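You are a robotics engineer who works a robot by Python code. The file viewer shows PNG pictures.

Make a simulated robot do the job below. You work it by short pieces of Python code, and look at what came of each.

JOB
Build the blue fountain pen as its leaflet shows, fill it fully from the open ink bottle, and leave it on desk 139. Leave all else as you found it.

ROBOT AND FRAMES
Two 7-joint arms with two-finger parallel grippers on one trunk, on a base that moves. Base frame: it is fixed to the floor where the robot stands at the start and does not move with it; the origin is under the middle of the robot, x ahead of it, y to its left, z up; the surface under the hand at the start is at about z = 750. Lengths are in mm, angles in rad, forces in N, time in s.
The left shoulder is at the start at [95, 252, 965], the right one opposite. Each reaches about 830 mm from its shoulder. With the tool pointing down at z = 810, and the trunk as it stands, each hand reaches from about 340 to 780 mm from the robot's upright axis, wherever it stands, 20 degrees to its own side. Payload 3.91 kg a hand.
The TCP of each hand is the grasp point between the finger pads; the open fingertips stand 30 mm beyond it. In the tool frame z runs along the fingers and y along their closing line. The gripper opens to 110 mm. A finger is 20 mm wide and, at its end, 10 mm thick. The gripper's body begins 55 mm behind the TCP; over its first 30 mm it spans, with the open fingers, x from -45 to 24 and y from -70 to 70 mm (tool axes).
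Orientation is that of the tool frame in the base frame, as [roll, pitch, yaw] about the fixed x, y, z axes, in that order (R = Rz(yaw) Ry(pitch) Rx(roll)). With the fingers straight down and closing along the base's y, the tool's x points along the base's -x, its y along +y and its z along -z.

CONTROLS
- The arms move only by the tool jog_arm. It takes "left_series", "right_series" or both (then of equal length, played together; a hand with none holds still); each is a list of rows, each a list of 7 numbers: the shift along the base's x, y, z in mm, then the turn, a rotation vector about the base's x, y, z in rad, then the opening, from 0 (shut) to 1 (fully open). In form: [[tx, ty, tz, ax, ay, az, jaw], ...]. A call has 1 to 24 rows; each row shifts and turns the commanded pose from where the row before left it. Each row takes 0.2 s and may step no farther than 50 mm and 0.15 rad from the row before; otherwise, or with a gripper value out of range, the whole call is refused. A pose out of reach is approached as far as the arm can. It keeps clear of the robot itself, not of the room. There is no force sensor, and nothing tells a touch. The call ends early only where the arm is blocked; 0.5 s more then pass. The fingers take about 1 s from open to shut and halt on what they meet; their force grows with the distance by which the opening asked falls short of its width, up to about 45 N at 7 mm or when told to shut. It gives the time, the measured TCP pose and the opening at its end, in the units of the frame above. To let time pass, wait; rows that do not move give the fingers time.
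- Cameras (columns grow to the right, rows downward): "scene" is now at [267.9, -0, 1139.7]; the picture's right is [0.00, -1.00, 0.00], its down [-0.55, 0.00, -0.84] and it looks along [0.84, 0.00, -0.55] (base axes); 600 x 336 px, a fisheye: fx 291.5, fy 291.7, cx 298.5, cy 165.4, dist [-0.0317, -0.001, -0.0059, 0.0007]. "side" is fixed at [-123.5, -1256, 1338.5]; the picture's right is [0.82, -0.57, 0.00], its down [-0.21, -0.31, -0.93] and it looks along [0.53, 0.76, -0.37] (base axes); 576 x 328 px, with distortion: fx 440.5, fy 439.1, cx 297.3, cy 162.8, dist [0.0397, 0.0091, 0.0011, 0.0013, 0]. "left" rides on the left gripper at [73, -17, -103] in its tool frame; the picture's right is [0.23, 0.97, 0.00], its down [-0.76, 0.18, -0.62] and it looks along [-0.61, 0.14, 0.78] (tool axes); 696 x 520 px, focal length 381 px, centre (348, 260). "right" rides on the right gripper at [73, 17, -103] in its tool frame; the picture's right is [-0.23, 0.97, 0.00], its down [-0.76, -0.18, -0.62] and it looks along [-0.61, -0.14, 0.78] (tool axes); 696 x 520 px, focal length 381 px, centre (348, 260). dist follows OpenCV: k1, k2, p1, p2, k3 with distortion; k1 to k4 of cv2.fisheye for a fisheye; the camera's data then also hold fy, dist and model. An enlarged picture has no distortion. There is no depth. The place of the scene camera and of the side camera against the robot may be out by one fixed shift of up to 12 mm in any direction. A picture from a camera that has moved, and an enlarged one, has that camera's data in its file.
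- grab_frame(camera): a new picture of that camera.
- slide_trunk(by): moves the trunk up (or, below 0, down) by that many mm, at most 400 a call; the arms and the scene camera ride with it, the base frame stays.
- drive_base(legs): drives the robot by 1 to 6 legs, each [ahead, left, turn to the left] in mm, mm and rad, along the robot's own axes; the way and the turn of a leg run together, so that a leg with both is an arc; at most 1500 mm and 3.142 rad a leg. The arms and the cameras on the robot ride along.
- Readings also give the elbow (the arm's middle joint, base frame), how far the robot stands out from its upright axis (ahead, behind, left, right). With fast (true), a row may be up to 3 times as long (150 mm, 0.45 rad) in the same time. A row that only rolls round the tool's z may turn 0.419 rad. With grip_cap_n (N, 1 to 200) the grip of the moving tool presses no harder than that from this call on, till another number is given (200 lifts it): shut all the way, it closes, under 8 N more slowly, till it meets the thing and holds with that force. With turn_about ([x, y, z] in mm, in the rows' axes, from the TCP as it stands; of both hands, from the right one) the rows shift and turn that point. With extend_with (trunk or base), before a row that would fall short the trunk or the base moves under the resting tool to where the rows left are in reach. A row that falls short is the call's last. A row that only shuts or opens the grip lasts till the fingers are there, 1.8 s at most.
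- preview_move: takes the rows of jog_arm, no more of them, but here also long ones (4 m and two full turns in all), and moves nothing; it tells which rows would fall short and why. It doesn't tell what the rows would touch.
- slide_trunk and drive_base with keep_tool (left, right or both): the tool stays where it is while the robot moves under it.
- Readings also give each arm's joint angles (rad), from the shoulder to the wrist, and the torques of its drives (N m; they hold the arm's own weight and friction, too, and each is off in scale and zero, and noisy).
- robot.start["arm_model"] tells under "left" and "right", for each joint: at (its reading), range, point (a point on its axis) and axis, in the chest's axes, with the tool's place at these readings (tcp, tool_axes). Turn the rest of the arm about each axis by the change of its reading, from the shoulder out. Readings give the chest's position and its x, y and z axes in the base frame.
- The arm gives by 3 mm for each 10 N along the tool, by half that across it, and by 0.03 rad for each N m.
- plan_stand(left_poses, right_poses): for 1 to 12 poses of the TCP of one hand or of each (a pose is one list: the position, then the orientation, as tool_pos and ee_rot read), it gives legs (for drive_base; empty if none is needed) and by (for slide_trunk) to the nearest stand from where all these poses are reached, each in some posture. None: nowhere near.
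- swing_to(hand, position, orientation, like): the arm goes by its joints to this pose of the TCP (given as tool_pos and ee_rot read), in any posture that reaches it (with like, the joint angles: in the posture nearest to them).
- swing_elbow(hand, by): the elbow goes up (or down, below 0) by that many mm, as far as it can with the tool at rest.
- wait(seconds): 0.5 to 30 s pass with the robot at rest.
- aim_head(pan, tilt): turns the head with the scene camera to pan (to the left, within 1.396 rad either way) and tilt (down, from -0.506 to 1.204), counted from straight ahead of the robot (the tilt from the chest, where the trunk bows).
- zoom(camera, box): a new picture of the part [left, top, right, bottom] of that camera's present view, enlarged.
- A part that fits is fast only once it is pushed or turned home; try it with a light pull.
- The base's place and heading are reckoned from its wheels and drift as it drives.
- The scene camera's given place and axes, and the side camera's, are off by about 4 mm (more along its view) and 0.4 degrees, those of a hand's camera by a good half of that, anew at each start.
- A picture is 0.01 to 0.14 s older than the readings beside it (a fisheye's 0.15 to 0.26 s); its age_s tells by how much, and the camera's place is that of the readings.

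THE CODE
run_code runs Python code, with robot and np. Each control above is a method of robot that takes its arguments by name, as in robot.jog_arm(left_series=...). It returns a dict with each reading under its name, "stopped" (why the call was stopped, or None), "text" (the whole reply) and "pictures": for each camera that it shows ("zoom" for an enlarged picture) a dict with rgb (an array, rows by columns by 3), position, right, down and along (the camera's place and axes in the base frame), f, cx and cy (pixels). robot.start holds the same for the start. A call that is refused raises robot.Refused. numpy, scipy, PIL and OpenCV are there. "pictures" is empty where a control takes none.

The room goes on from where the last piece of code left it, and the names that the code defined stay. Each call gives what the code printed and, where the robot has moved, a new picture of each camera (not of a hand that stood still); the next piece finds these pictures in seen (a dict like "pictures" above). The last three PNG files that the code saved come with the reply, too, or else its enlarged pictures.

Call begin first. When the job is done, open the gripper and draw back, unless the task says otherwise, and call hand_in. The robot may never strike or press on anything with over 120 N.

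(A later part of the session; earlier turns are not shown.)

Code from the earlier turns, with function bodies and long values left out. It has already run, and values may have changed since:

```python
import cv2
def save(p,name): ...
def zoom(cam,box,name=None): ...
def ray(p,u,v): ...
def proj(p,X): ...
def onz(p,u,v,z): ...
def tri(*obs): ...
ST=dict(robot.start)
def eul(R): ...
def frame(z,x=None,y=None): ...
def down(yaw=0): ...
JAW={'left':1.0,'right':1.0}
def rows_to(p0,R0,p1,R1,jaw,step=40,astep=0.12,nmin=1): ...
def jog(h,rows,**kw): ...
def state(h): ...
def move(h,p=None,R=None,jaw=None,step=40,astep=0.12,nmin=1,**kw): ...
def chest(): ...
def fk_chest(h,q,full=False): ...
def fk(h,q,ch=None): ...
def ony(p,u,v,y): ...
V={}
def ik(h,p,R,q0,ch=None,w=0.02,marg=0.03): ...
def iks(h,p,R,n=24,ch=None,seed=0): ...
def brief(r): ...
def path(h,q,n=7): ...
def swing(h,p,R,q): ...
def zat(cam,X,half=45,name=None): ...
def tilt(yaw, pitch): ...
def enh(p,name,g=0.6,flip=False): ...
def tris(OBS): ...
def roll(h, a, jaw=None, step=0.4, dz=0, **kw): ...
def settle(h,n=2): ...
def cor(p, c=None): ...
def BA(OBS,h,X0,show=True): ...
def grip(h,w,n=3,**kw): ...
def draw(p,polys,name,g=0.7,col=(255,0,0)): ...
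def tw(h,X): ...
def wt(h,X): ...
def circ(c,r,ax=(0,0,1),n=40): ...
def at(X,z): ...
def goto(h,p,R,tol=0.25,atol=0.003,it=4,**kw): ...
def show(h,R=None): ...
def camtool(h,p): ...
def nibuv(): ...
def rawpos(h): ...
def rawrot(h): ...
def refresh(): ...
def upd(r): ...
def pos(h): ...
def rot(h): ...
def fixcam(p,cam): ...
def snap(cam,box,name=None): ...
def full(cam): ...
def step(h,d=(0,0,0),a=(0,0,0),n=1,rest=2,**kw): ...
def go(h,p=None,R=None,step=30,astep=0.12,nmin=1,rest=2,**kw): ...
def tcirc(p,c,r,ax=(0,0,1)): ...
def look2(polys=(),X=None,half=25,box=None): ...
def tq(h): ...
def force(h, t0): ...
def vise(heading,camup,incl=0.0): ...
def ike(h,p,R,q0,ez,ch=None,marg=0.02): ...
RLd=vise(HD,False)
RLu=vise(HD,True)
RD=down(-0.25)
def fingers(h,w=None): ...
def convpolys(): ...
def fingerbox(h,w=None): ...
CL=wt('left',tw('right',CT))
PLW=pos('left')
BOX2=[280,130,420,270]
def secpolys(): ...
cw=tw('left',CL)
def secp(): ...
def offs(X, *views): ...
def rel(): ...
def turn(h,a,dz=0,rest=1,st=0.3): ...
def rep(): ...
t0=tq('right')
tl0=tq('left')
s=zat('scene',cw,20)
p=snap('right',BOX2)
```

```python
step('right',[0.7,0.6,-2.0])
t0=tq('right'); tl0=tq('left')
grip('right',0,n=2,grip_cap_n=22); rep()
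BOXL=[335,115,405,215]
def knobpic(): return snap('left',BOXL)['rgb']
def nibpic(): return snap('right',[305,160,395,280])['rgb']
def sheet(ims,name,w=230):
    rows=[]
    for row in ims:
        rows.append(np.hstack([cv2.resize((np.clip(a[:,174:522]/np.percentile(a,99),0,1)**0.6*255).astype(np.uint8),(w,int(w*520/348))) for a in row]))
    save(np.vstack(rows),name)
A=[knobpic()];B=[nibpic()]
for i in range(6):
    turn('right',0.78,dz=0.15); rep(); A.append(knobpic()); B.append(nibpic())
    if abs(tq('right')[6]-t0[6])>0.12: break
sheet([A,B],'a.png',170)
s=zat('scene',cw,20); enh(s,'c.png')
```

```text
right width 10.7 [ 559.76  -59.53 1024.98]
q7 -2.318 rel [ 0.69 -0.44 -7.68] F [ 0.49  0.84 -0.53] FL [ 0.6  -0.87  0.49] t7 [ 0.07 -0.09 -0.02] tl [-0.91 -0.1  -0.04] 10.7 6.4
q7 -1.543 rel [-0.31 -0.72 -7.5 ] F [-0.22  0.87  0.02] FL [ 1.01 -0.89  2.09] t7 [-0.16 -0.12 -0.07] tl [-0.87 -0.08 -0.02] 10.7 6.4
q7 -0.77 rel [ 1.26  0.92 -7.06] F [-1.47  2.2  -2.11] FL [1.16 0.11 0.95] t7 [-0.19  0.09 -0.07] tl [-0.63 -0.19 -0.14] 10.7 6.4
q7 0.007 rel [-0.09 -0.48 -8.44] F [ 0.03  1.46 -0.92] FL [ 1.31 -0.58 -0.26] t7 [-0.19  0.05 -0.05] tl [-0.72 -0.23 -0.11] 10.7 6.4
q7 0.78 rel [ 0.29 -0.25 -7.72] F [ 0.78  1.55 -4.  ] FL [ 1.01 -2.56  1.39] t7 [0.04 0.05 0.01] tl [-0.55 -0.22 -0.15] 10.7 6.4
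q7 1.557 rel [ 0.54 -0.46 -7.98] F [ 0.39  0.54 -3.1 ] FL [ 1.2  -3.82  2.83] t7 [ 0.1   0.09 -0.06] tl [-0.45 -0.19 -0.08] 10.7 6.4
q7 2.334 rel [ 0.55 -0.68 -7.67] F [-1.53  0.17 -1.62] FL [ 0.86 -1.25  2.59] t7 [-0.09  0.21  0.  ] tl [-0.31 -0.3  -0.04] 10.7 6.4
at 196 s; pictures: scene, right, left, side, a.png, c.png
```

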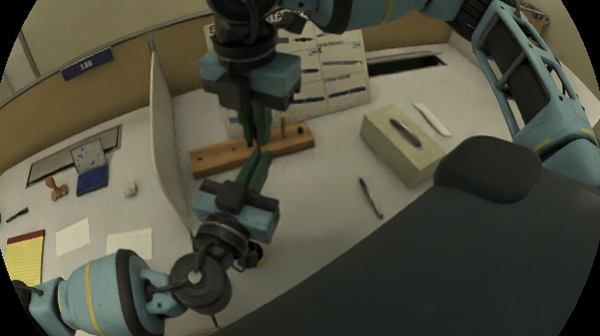

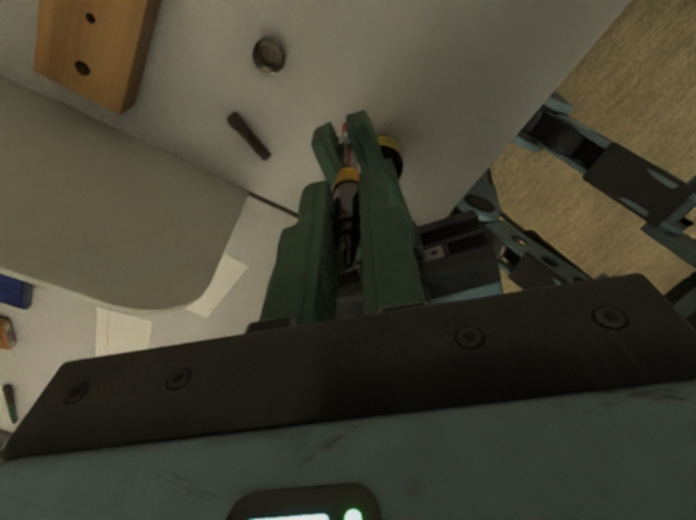

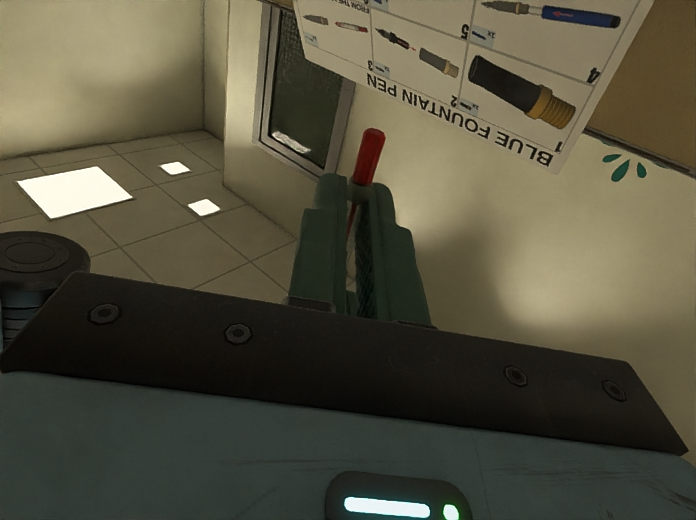

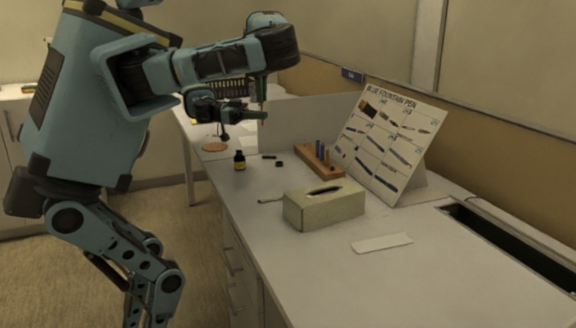

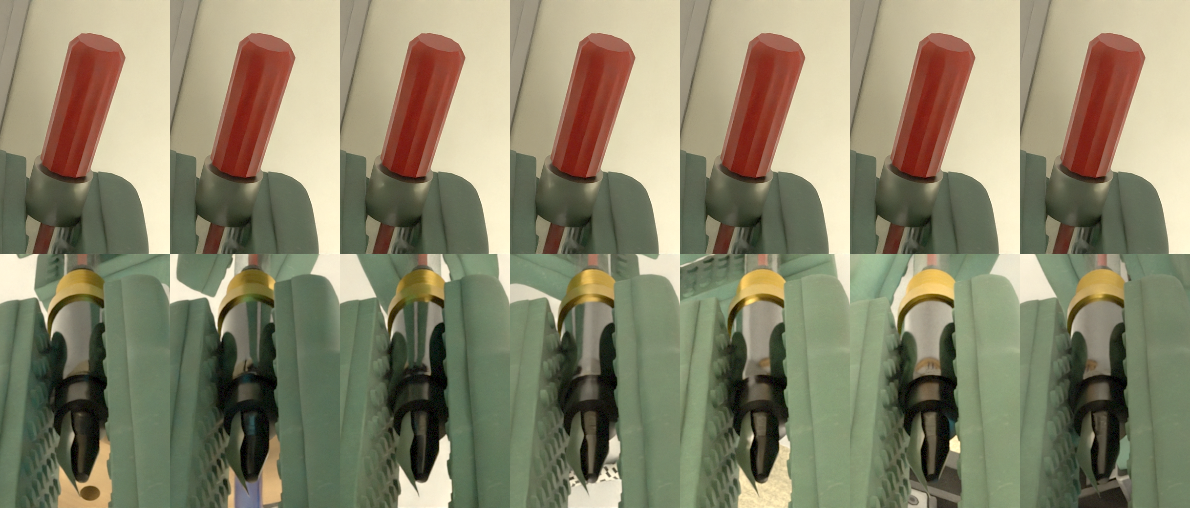

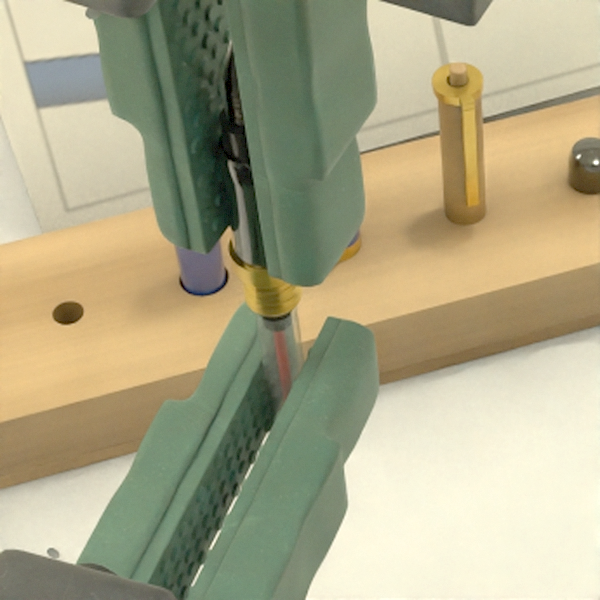

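```python
def rewind(w=26,a=-4.68,center=True,dz=0):
    global t0,tl0
    grip('right',w,n=2); turn('right',a,rest=2,st=0.4)
    d=-rel(); d[2]=dz
    if center and np.linalg.norm(d)>0.7: step('right',d*[0.7,0.7,1])
    t0=tq('right'); tl0=tq('left'); rep()
rewind()
grip('right',0,n=2,grip_cap_n=22); rep()
A=[knobpic()];B=[nibpic()]
for i in range(6):
    turn('right',0.78,dz=0.15); rep(); A.append(knobpic()); B.append(nibpic())
    if abs(tq('right')[6]+0.02)>0.12: break
sheet([A,B],'a.png',170)
s=zat('scene',cw,20); enh(s,'c.png')
```

```text
right width 25.5 [ 560.04  -59.16 1023.85]
q7 -2.33 rel [-0.24 -0.51 -7.23] F [0. 0. 0.] FL [0. 0. 0.] t7 [ 0.   -0.04  0.03] tl [-0.92 -0.13 -0.09] 25.5 6.4
right width 10.6 [ 560.43  -58.56 1024.45]
q7 -2.328 rel [ 0.41  0.29 -7.24] F [ 0.11  0.77 -0.52] FL [ 0.15 -1.03  0.09] t7 [-0.05 -0.02 -0.01] tl [-0.95 -0.15 -0.08] 10.6 6.4
q7 -1.546 rel [ 1.51 -0.3  -7.53] F [-0.48  0.25  0.41] FL [-1.54  0.24  0.33] t7 [-0.09 -0.08  0.  ] tl [-0.83 -0.26 -0.02] 10.6 6.4
q7 -0.764 rel [ 0.02 -0.28 -6.47] F [-0.05  2.16  0.87] FL [-1.41  0.23  0.92] t7 [-0.04  0.06 -0.07] tl [-0.93 -0.23 -0.11] 10.6 6.4
q7 0.01 rel [ 0.06 -0.12 -8.53] F [ 1.29  2.73 -2.16] FL [-1.4  -0.99  1.32] t7 [ 0.22  0.32 -0.01] tl [-0.36 -0.55 -0.05] 10.6 6.4
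q7 0.777 rel [-0.26 -0.43 -8.15] F [-1.94  0.54 -1.44] FL [-0.64 -1.06  2.4 ] t7 [0.11 0.22 0.08] tl [-0.52 -0.26 -0.05] 10.6 6.4
q7 1.55 rel [ 0.47 -0.62 -7.53] F [-1.53 -1.   -2.04] FL [ 0.89 -2.69  1.11] t7 [0.01 0.03 0.03] tl [-0.58 -0.32 -0.13] 10.7 6.2
q7 2.33 rel [ 0.84 -0.23 -7.54] F [-4.55 -2.42  1.57] FL [-0.4  -0.55  1.24] t7 [-0.15 -0.03  0.02] tl [-0.67 -0.33 -0.11] 10.6 6.4
at 207 s; pictures: scene, left, side, a.png, c.png
```

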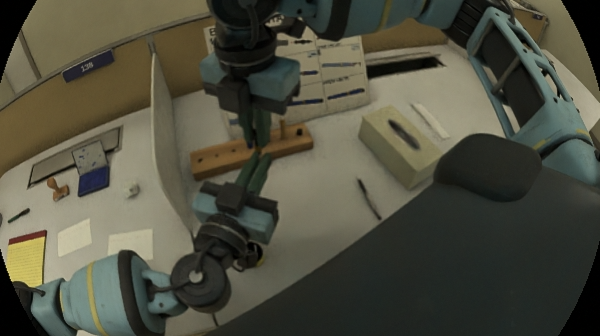

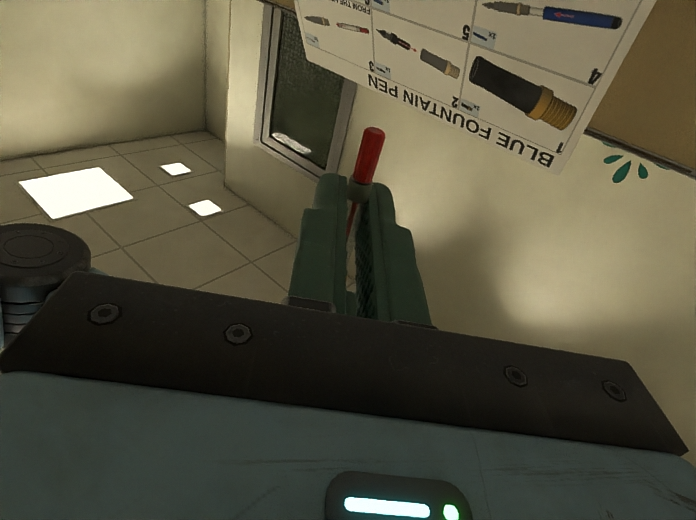

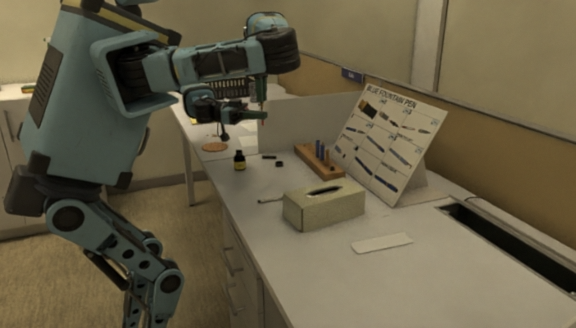

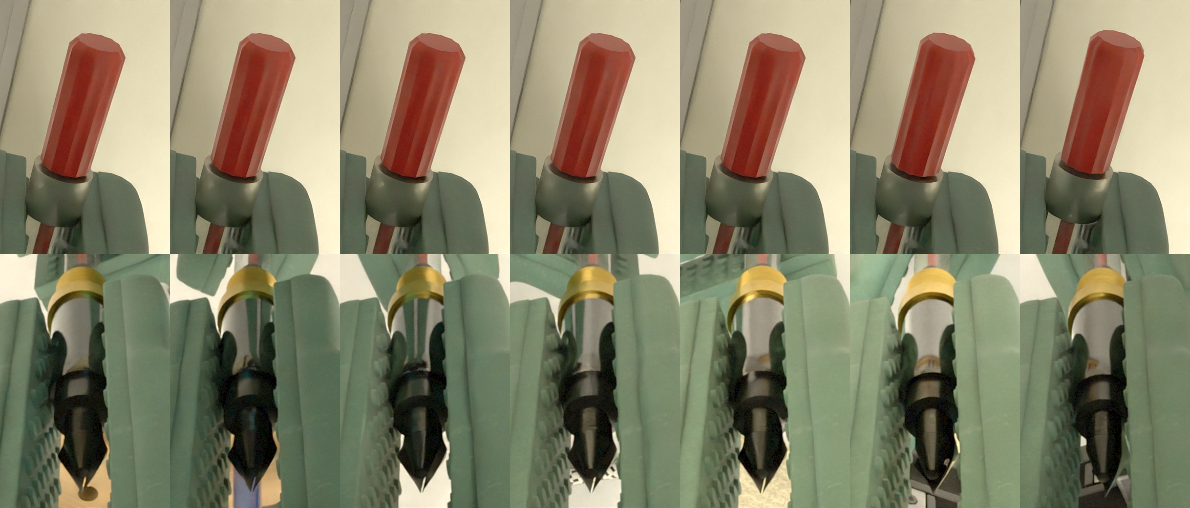

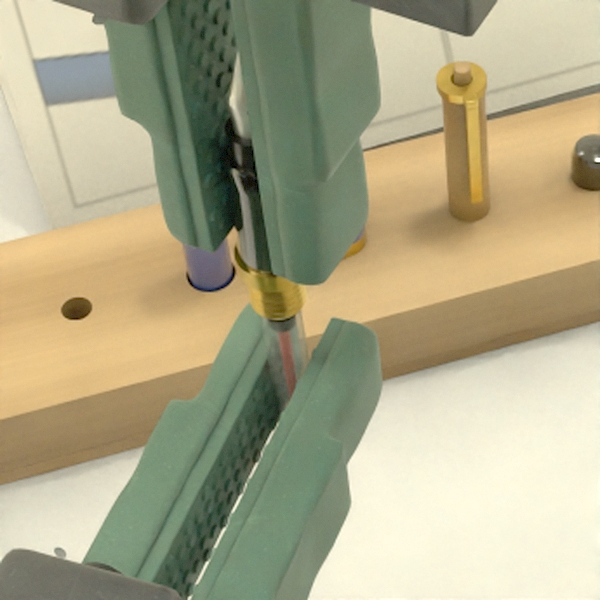

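```python
grip('right',30,n=2); turn('right',-3.9,rest=1,st=0.4)
step('right',[0,0,60],n=3)
# side view with the right camera: fingers lean forward, pen beyond the tips
Rv=tilt(1.0,0.8); cw=tw('left',CL)
zv=Rv.apply([0,0,1]); pv=cw+[0,0,40]-np.array([np.cos(1.0),np.sin(1.0),0])*60
q,e,ea=ik('right',pv,Rv,np.array(ST['right_joint angles'])); print(q,e,ea,fk('right',q)[2][[3,5]])
state('right'); state('left')
```

```text
right width 29.7 [ 559.91  -58.37 1023.87]
[ 2.94  1.29 -2.44  2.46 -1.57  0.61 -2.97] 4.872425379007172 0.043866244513408655 [[ 270.06 -464.12 1199.95]
 [ 445.66 -214.68 1152.4 ]]
right [ 558.54  -59.13 1083.33] [3.135, 0.002, 2.858] w 29.7 q [2.262, 0.684, -1.379, 1.939, -1.295, 1.806, -1.56] elb [453.0, -336.3, 1192.3]
left [549.51 -46.12 945.77] [1.633, 1.566, 0.73] w 6.4 q [1.627, 0.241, -1.773, 1.998, -0.567, -0.927, 1.676] elb [483.2, 405.1, 988.7]
at 211 s; pictures: scene, right, left, side
```

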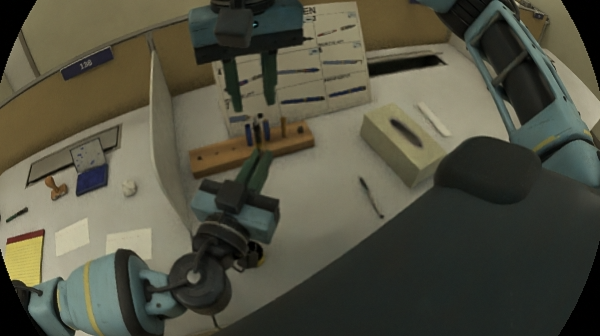

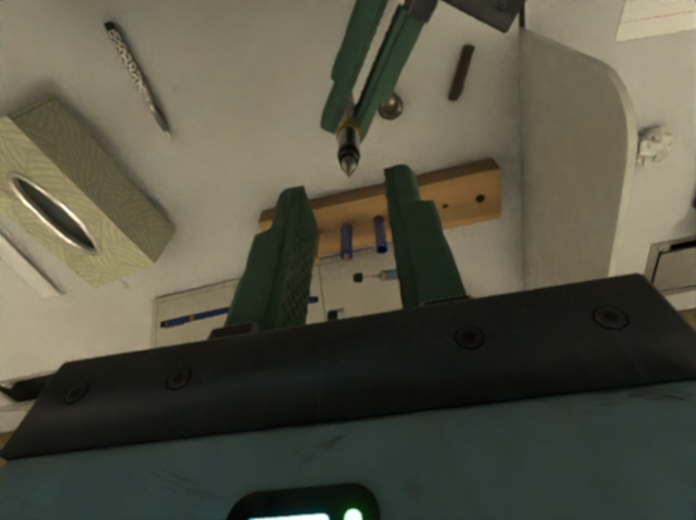

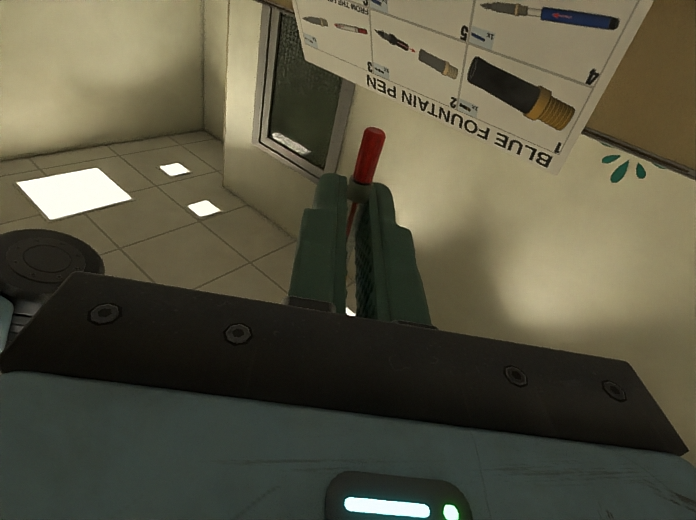

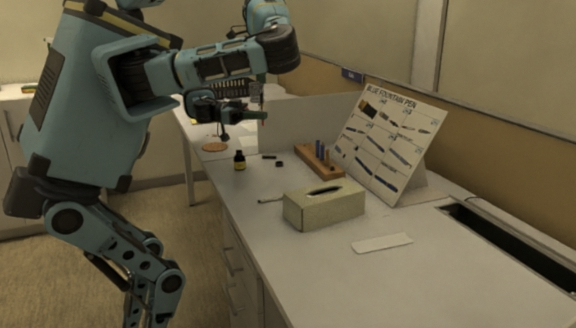

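```python
go('right',[600,-130,1090],RD)
grip('right',70,n=1)
roll('left',-np.pi/2,step=0.2); settle('left'); state('left')
cm=tw('left',[-45,0,15]); print(cm)
go('right',cm+[-10,-10,75],RD)
p=snap('right',[230,60,470,240]); enh(p,'a.png')
enh(zat('scene',cm,40),'b.png')
```

```text
right at [ 602.8  -129.85 1091.28] err [2.8  0.15 1.28] [-0.0026, 0.0045, -0.0038] raw [ 0.2   0.05 -0.08] w 29.7
right width 69.6 [ 602.85 -130.27 1091.43]
left [550.42 -48.21 946.66] [-1.566, 0.006, -2.47] w 6.4 q [1.122, 0.213, -1.293, 1.991, -0.421, -0.67, 2.602] elb [392.2, 395.3, 867.4]
[594.96 -31.89 946.95]
right at [ 583.31  -43.23 1021.51] err [-1.65 -1.34 -0.44] [0.002, -0.0033, 0.0046] raw [-0.11 -0.67 -0.41] w 69.6
at 217 s; pictures: scene, right, left, side, a.png, b.png
```

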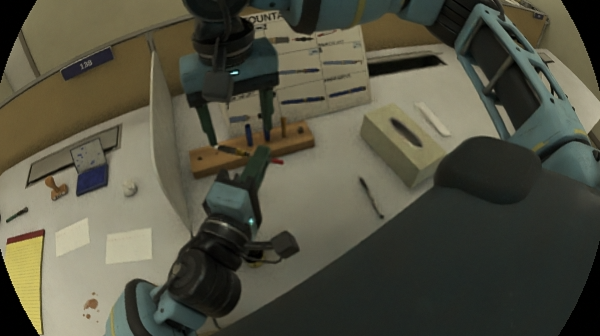

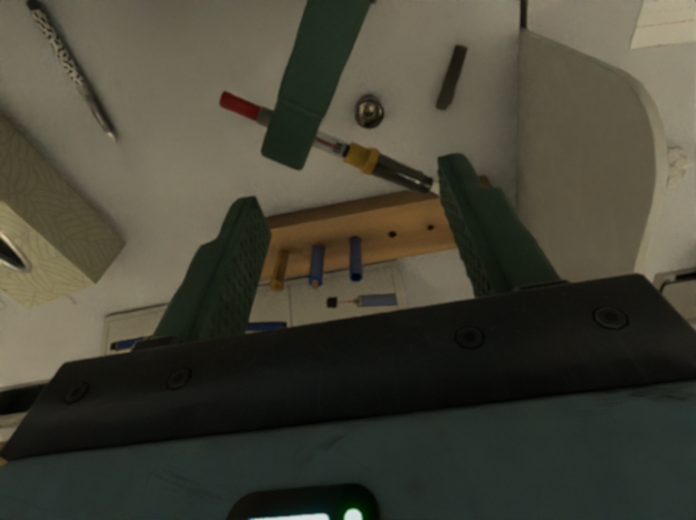

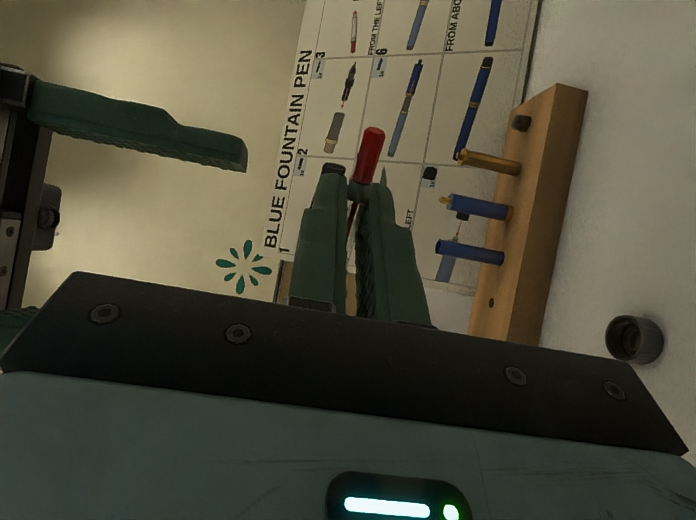

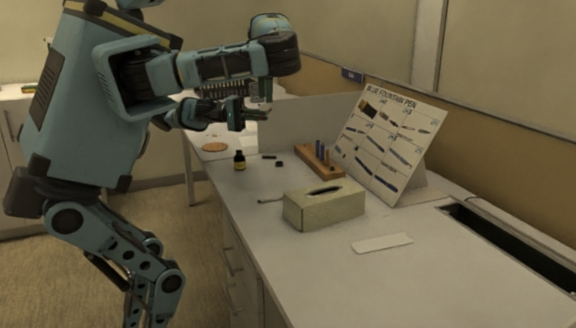

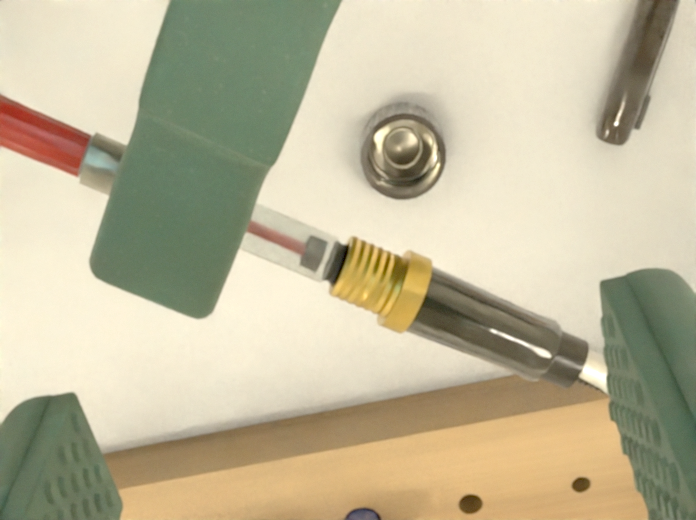

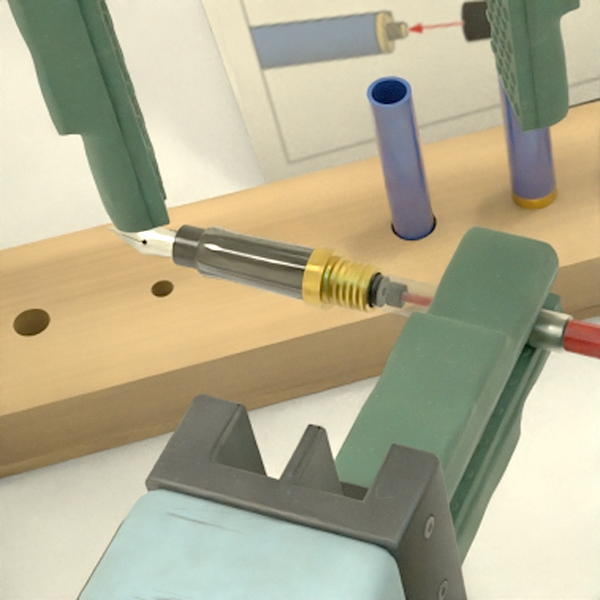

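```python
p=snap('right',[310,120,390,180]); V['q1']=p; enh(p,'a.png')
p=snap('left',[365,55,445,160]); enh(p,'b.png')
print(p['f'])
```

```text
1887.7
at 217 s; pictures: a.png, b.png
```

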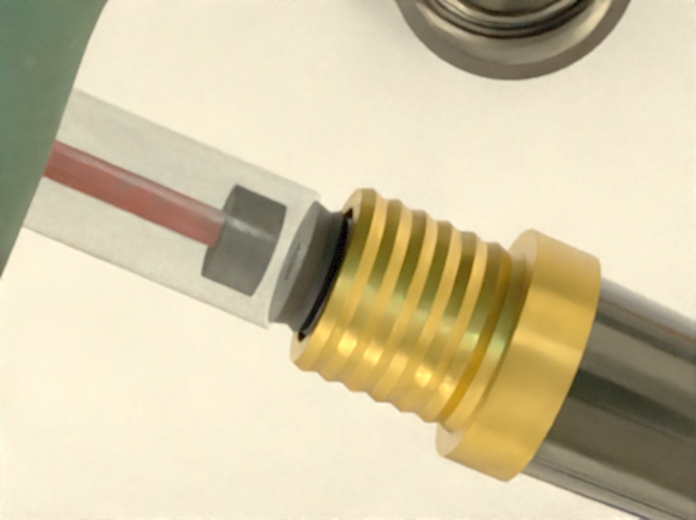

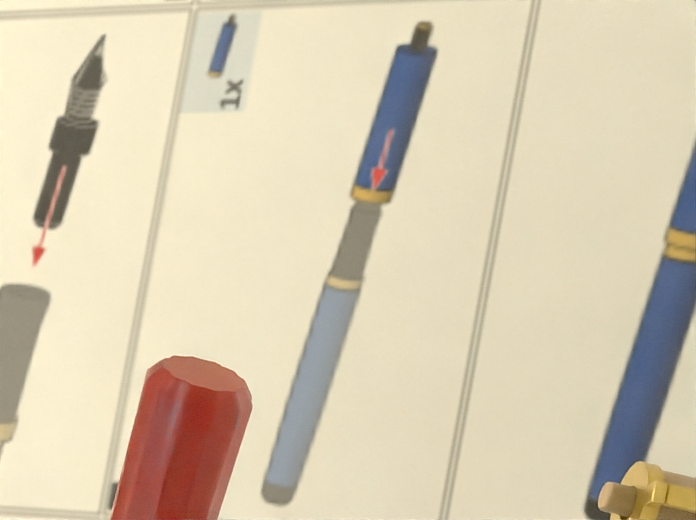

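```python
go('right',[640,-110,1070],RD)
go('right',[770,-150,1000],tilt(-0.25,0.55))
f=full('right'); save(f,'a.png')
```

```text
right at [ 640.53 -109.6  1068.45] err [ 0.53  0.4  -1.55] [-0.003, 0.0049, -0.0043] raw [ 0.27 -0.1   0.55] w 69.6
right at [ 769.88 -150.3  1001.13] err [-0.12 -0.3   1.13] [-0.0003, -0.007, 0.0077] raw [-1.88 -0.9  -1.23] w 69.6
at 221 s; pictures: scene, right, side, a.png
```

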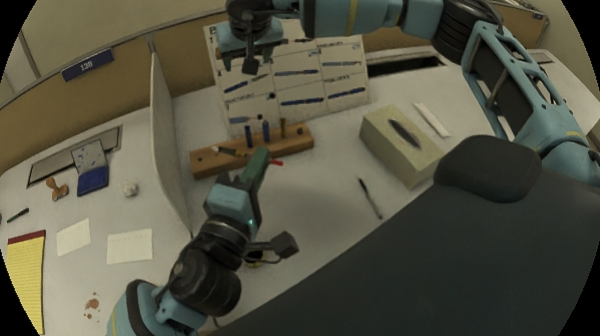

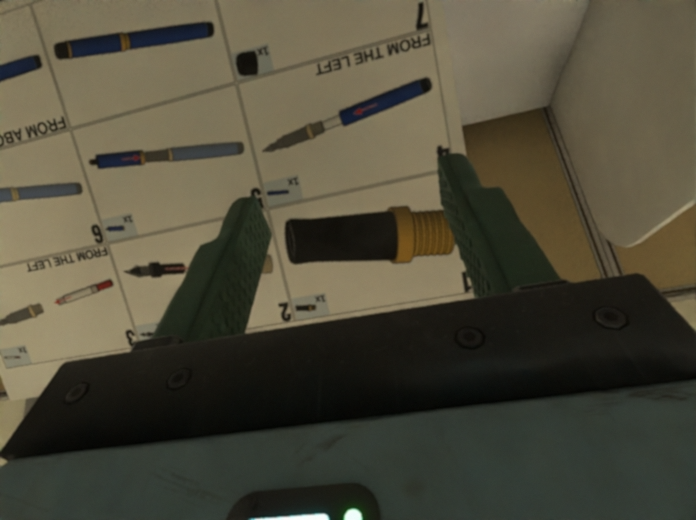

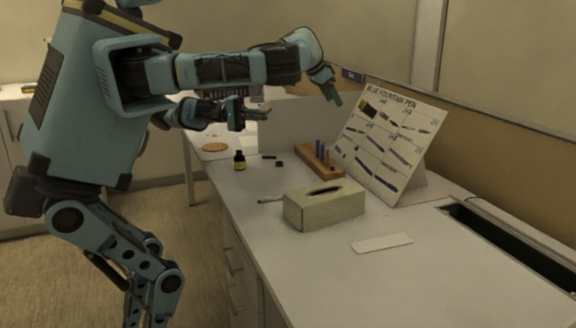

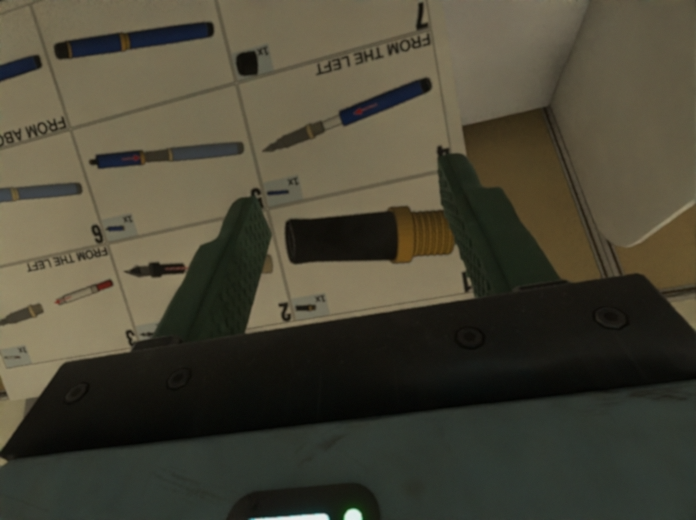

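```python
enh(zoom('right',[258,90,368,172]),'a.png',0.8,flip=True)
enh(zoom('right',[45,0,225,100]),'b.png',0.8,flip=True)
```

```text
at 221 s; pictures: a.png, b.png
```

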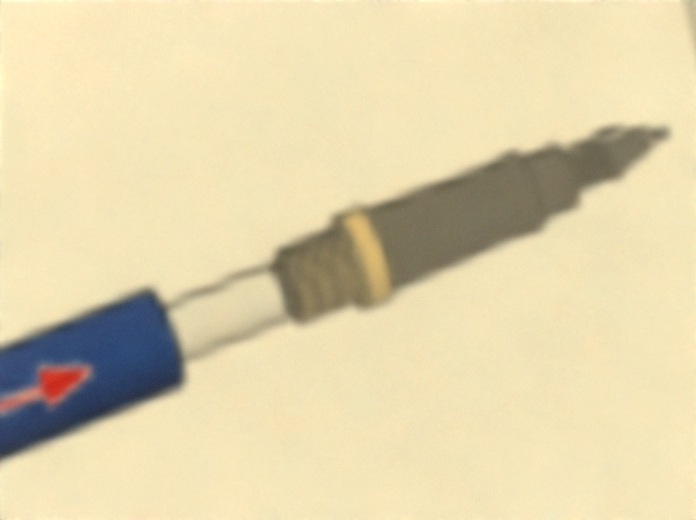

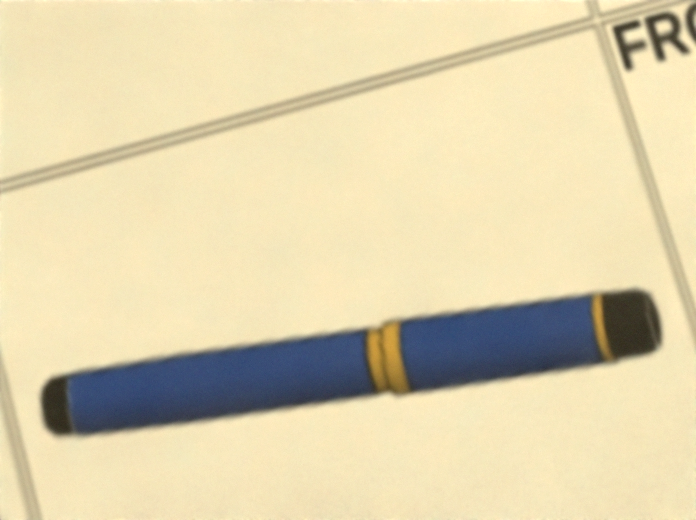

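```python
go('right',[660,-120,1075],RD)
go('left',PLW,RLd,astep=0.14); state('left')
cw=tw('left',CL); RS2=down(0.2)
go('right',cw+[0,0,49.5+55],RS2)
p=snap('right',[280,80,420,200]); draw(p,[circ(tw('left',CL+[x,0,0]),r) for x,r in((8,5.2),(-5.8,6.6),(-31.5,5.3))],'a.png',col=None)
enh(zat('scene',cw+[0,0,10],20),'b.png')
```

```text
right at [ 658.6  -119.37 1075.09] err [-1.4   0.63  0.09] [0.0016, 0.0031, -0.0025] raw [-0.6   1.87  0.01] w 69.6
left at [547.98 -46.92 947.38] err [-0.54 -0.42 -0.35] [0.0037, 0.003, 0.0014] raw [0.32 0.32 0.92] w 6.4
left [547.98 -46.92 947.38] [2.936, 1.567, 2.034] w 6.4 q [1.651, 0.237, -1.78, 2.014, -0.546, -0.948, 1.679] elb [486.4, 403.9, 988.7]
right at [ 557.64  -57.43 1090.45] err [-0.28  1.98  3.71] [-0.0035, 0.0017, 0.0004] raw [ 0.96  0.03 -0.75] w 69.6
at 227 s; pictures: scene, right, left, side, a.png, b.png
```

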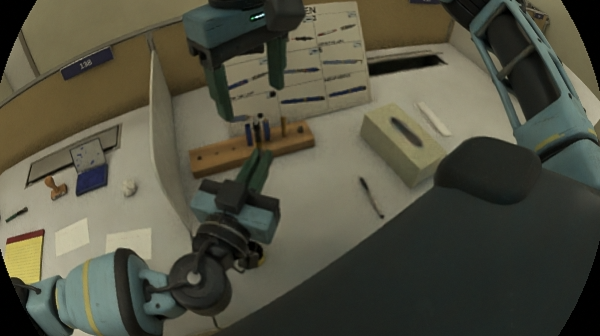

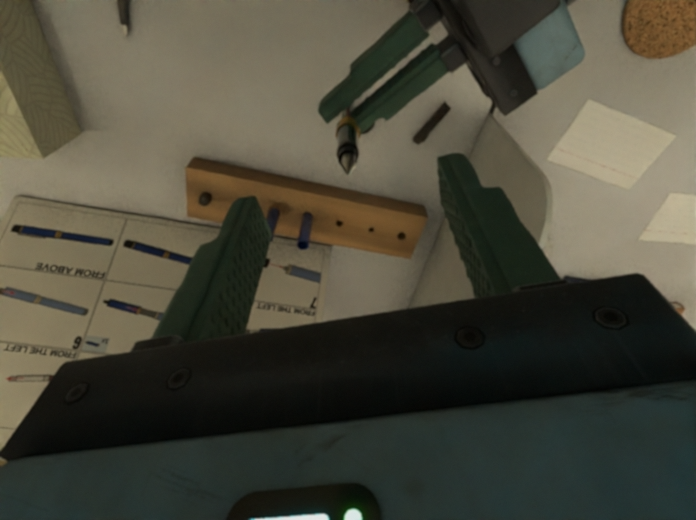

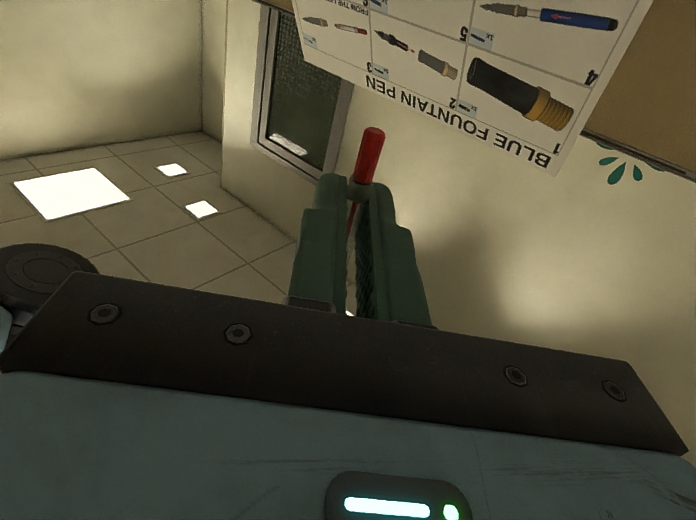

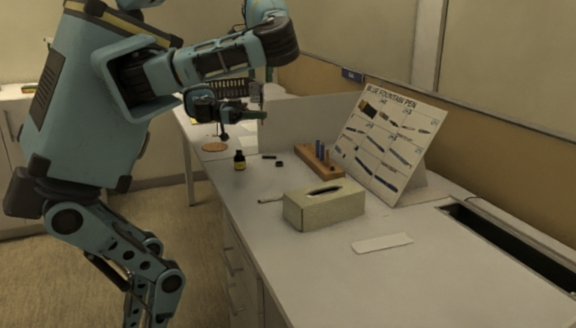

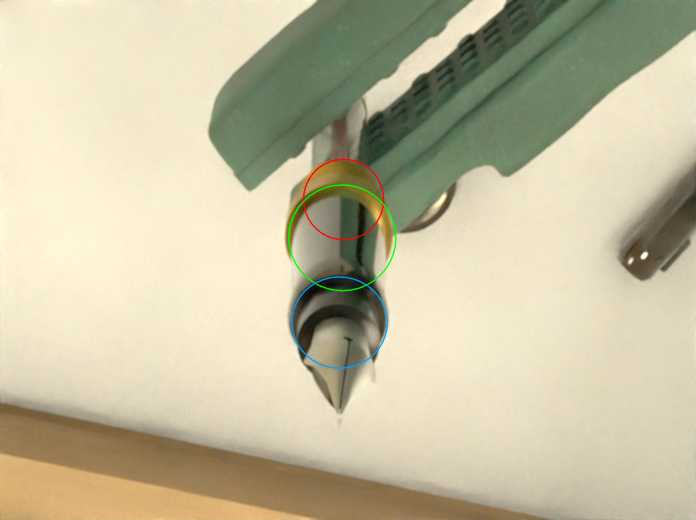

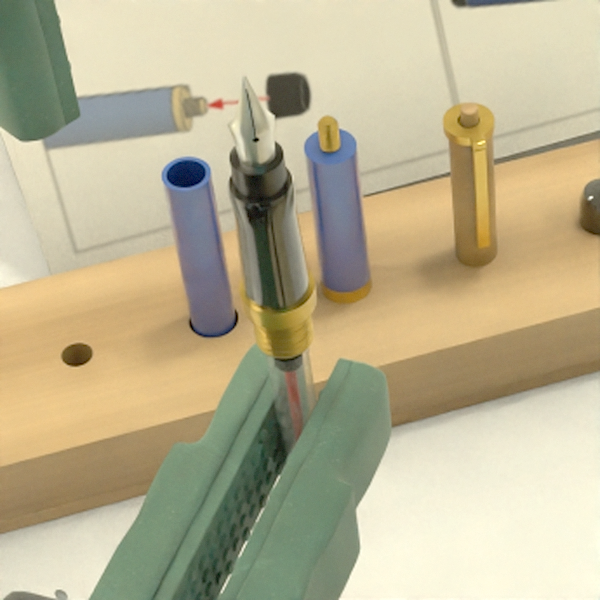

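```python
grip('right',30,n=1)
go('right',tw('left',CL)+[0,0,49.5+5],RS2,step=15)
go('right',tw('left',CL)+[0,0,49.5-8],RS2,step=7)
grip('left',0,n=1,grip_cap_n=200)
t0=tq('right'); tl0=tq('left')
grip('right',0,n=2,grip_cap_n=42); rep()
A=[knobpic()];B=[nibpic()]
for i in range(5):
    turn('right',0.12,rest=2); rep(); A.append(knobpic()); B.append(nibpic())
sheet([A,B],'a.png',200)
```

```text
right width 30.2 [ 558.22  -57.74 1090.59]
right at [ 558.04  -58.78 1035.92] err [ 0.32 -0.44 -2.41] [-0.0019, -0.0007, -0.0006] raw [-0.14  0.28 -2.22] w 30.2
right at [ 559.55  -59.87 1025.78] err [ 0.82 -0.88 -0.13] [-0.0004, 0.0002, -0.0] raw [-0.35  0.47  0.12] w 30.2
left width 6.5 [548.92 -46.6  949.16]
right width 10.4 [ 559.51  -59.97 1025.78]
q7 -2.042 rel [ 0.77 -0.78 -7.39] F [0.29 2.08 0.64] FL [-0.46 -1.11 -0.7 ] t7 [-0.05  0.17 -0.02] tl [-0.88 -0.29 -0.04] 10.4 6.5
q7 -1.927 rel [ 0.54 -0.88 -8.27] F [-0.17  0.29  0.33] FL [-0.85 -1.12 -0.69] t7 [ 0.02 -0.04  0.1 ] tl [-0.94 -0.27 -0.04] 10.4 6.4
q7 -1.806 rel [ 1.71 -1.24 -8.19] F [-0.78 -0.92  0.8 ] FL [-0.63 -1.17  0.11] t7 [ 0.07 -0.03  0.06] tl [-0.97 -0.31 -0.01] 10.4 6.4
q7 -1.686 rel [ 1.36 -1.57 -8.02] F [ 0.79  0.51 -1.87] FL [-0.02  0.46  2.19] t7 [ 0.05 -0.03 -0.03] tl [-0.51 -0.3  -0.05] 10.4 6.4
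q7 -1.571 rel [ 1.42 -1.43 -8.12] F [ 0.36  2.33 -0.62] FL [ 0.02 -0.27  2.73] t7 [-0.24  0.16  0.01] tl [-0.65 -0.31  0.  ] 10.4 6.5
q7 -1.456 rel [ 0.86 -1.6  -7.87] F [-1.   -1.14 -2.04] FL [ 0.18 -2.16  2.45] t7 [0.06 0.04 0.09] tl [-0.4  -0.34 -0.02] 10.4 6.2
at 236 s; pictures: scene, right, left, side, a.png
```

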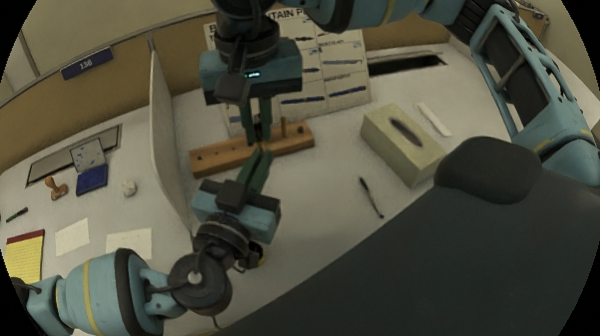

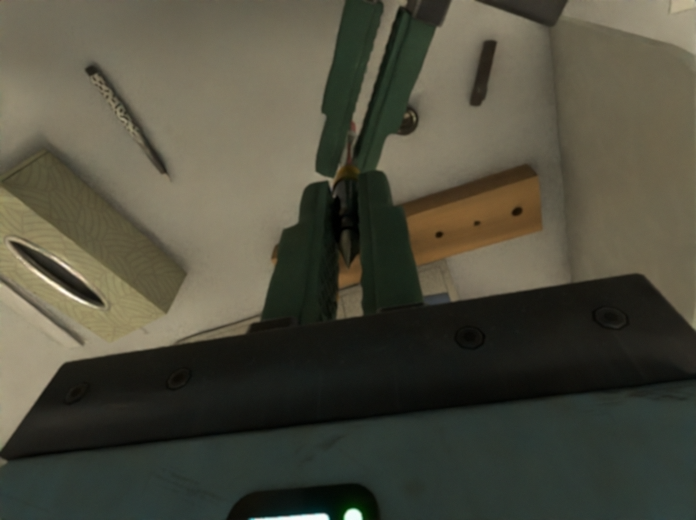

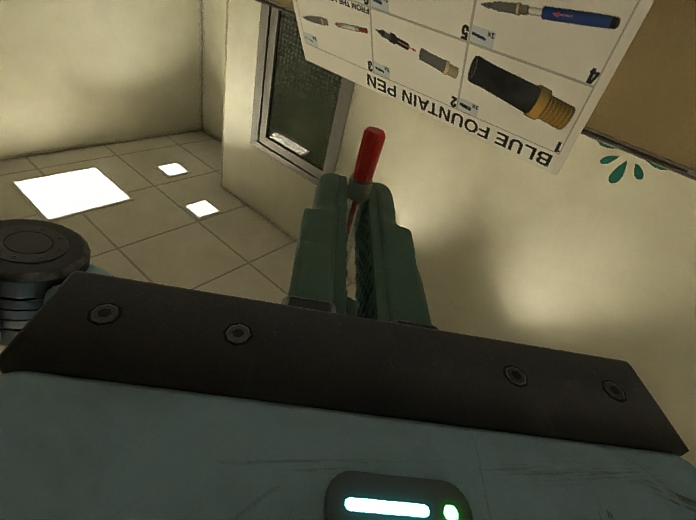

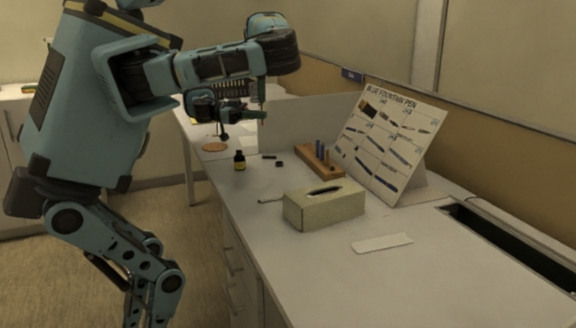

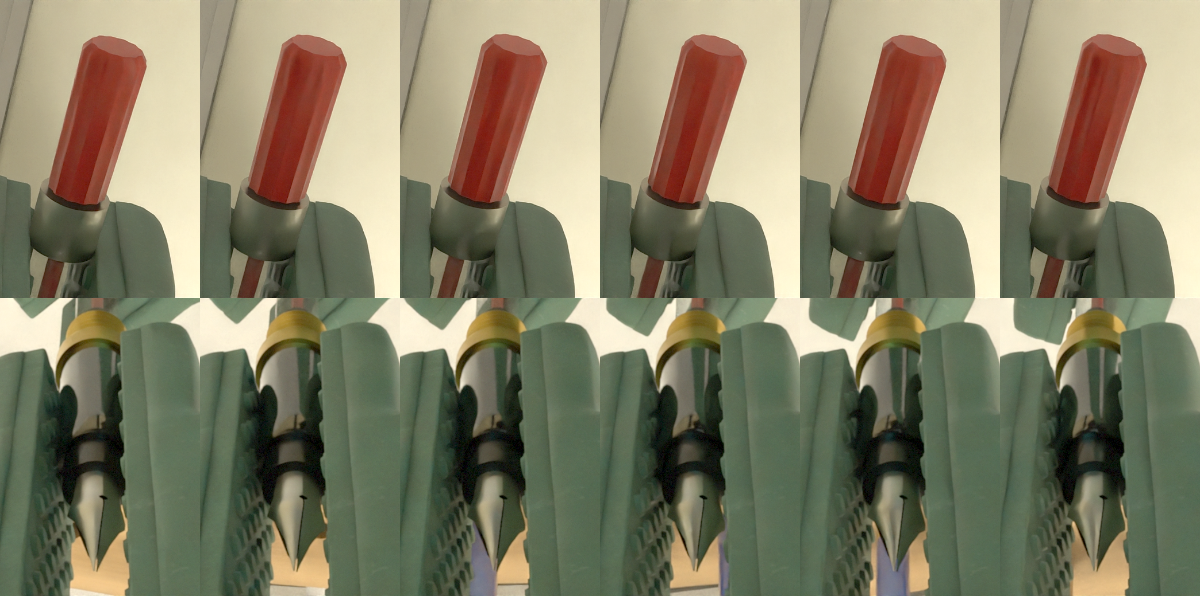

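```python
grip('right',40,n=2); step('right',[0,0,65],n=3)
go('right',[590,-190,1080],RD)
go('left',[548,-60,975],RLd)
roll('left',np.pi/2,step=0.2); state('left')
roll('left',np.pi/2,step=0.2); go('left',[548,-60,975],RLu); state('left')
```

```text
right width 40.1 [ 559.1   -60.16 1026.  ]
right at [ 590.13 -192.58 1079.47] err [ 0.13 -2.58 -0.53] [-0.0012, -0.0008, 0.0043] raw [-0.03 -0.12 -0.57] w 40.1
left at [546.2  -59.43 975.9 ] err [-1.8   0.57  0.9 ] [0.0035, 0.0039, -0.0017] raw [0.3  0.43 0.9 ] w 6.2
left [548.52 -60.45 974.27] [1.585, -0.001, 0.669] w 6.2 q [2.203, -0.023, -2.194, 2.018, -0.396, -1.218, 0.672] elb [517.8, 319.5, 1162.1]
left at [546.72 -59.38 975.49] err [-1.28  0.62  0.49] [0.0032, -0.0003, -0.0036] raw [-0.42  0.28  1.11] w 6.2
left [546.72 -59.38 975.49] [-2.314, -1.569, -1.732] w 6.2 q [2.313, -0.098, -2.274, 2.03, -0.368, -1.279, -0.77] elb [508.0, 297.7, 1190.8]
at 246 s; pictures: scene, right, left, side
```

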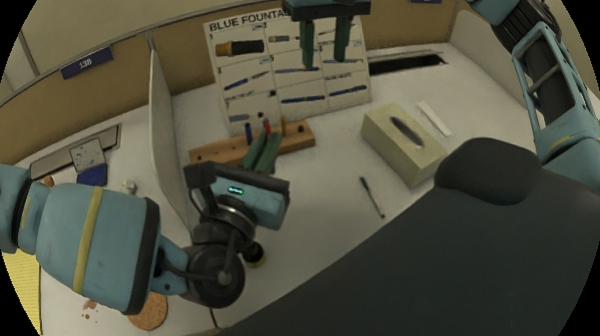

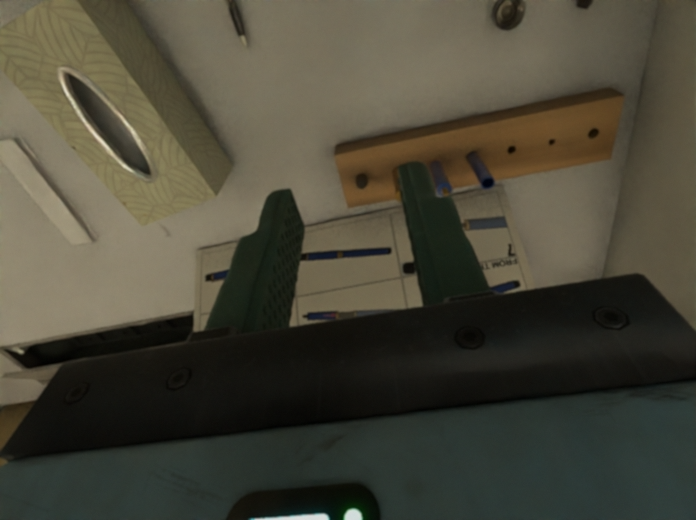

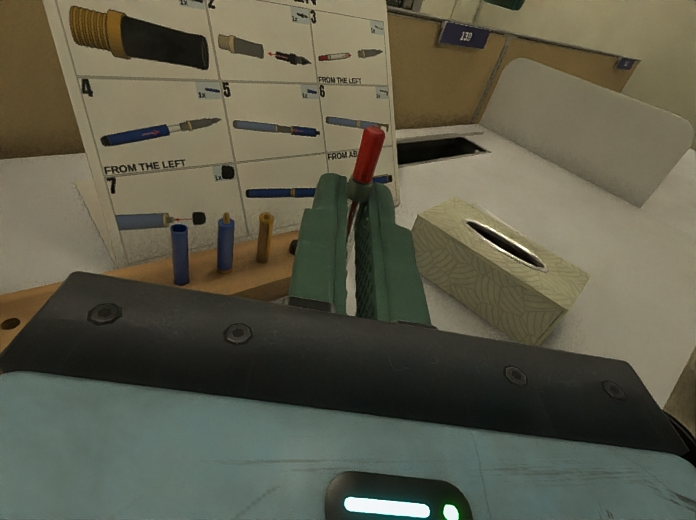

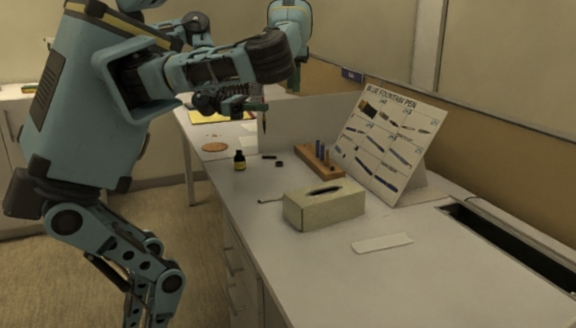

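```python
go('left',[480,110,1000],RLu); state('left')
bot=np.array([505,16,817.])
RB=down(-2.6)
go('right',[590,-120,1000],RD)
turn('right',2.35,st=0.3)
go('right',[520,-40,900],RB); state('right')
p=zat('right',bot,60); V['t1']=p; enh(p,'a.png',0.5)
```

```text
> left hand out of reach, approached as far as the arm can: row 7 (row 7: joint 4 at its end (1 is at the shoulder); short by 25.0 mm and 0.0 rad)
left at [491.43  86.54 997.17] err [ 11.43 -23.46  -2.83] [0.0017, -0.0002, -0.0033] raw [0.17 0.46 1.23] w 6.2
left [491.43  86.54 997.17] [-2.284, -1.569, -1.761] w 6.2 q [2.18, 0.468, -2.243, 2.522, -0.618, -1.255, -1.114] elb [492.6, 484.1, 1142.1]
right at [ 590.33 -117.19 1002.68] err [0.33 2.81 2.68] [-0.003, -0.0001, 0.0038] raw [-0.13  0.79  1.22] w 40.1
right at [517.44 -43.13 898.55] err [-2.56 -3.13 -1.45] [0.0025, 0.0, 0.0023] raw [1.36 1.43 1.65] w 40.1
right [517.44 -43.13 898.55] [-3.139, -0.003, 0.542] w 40.1 q [2.178, 0.695, -1.791, 2.18, -1.585, 1.398, 0.93] elb [457.2, -341.5, 1142.0]
at 253 s; pictures: scene, right, left, side, a.png
```

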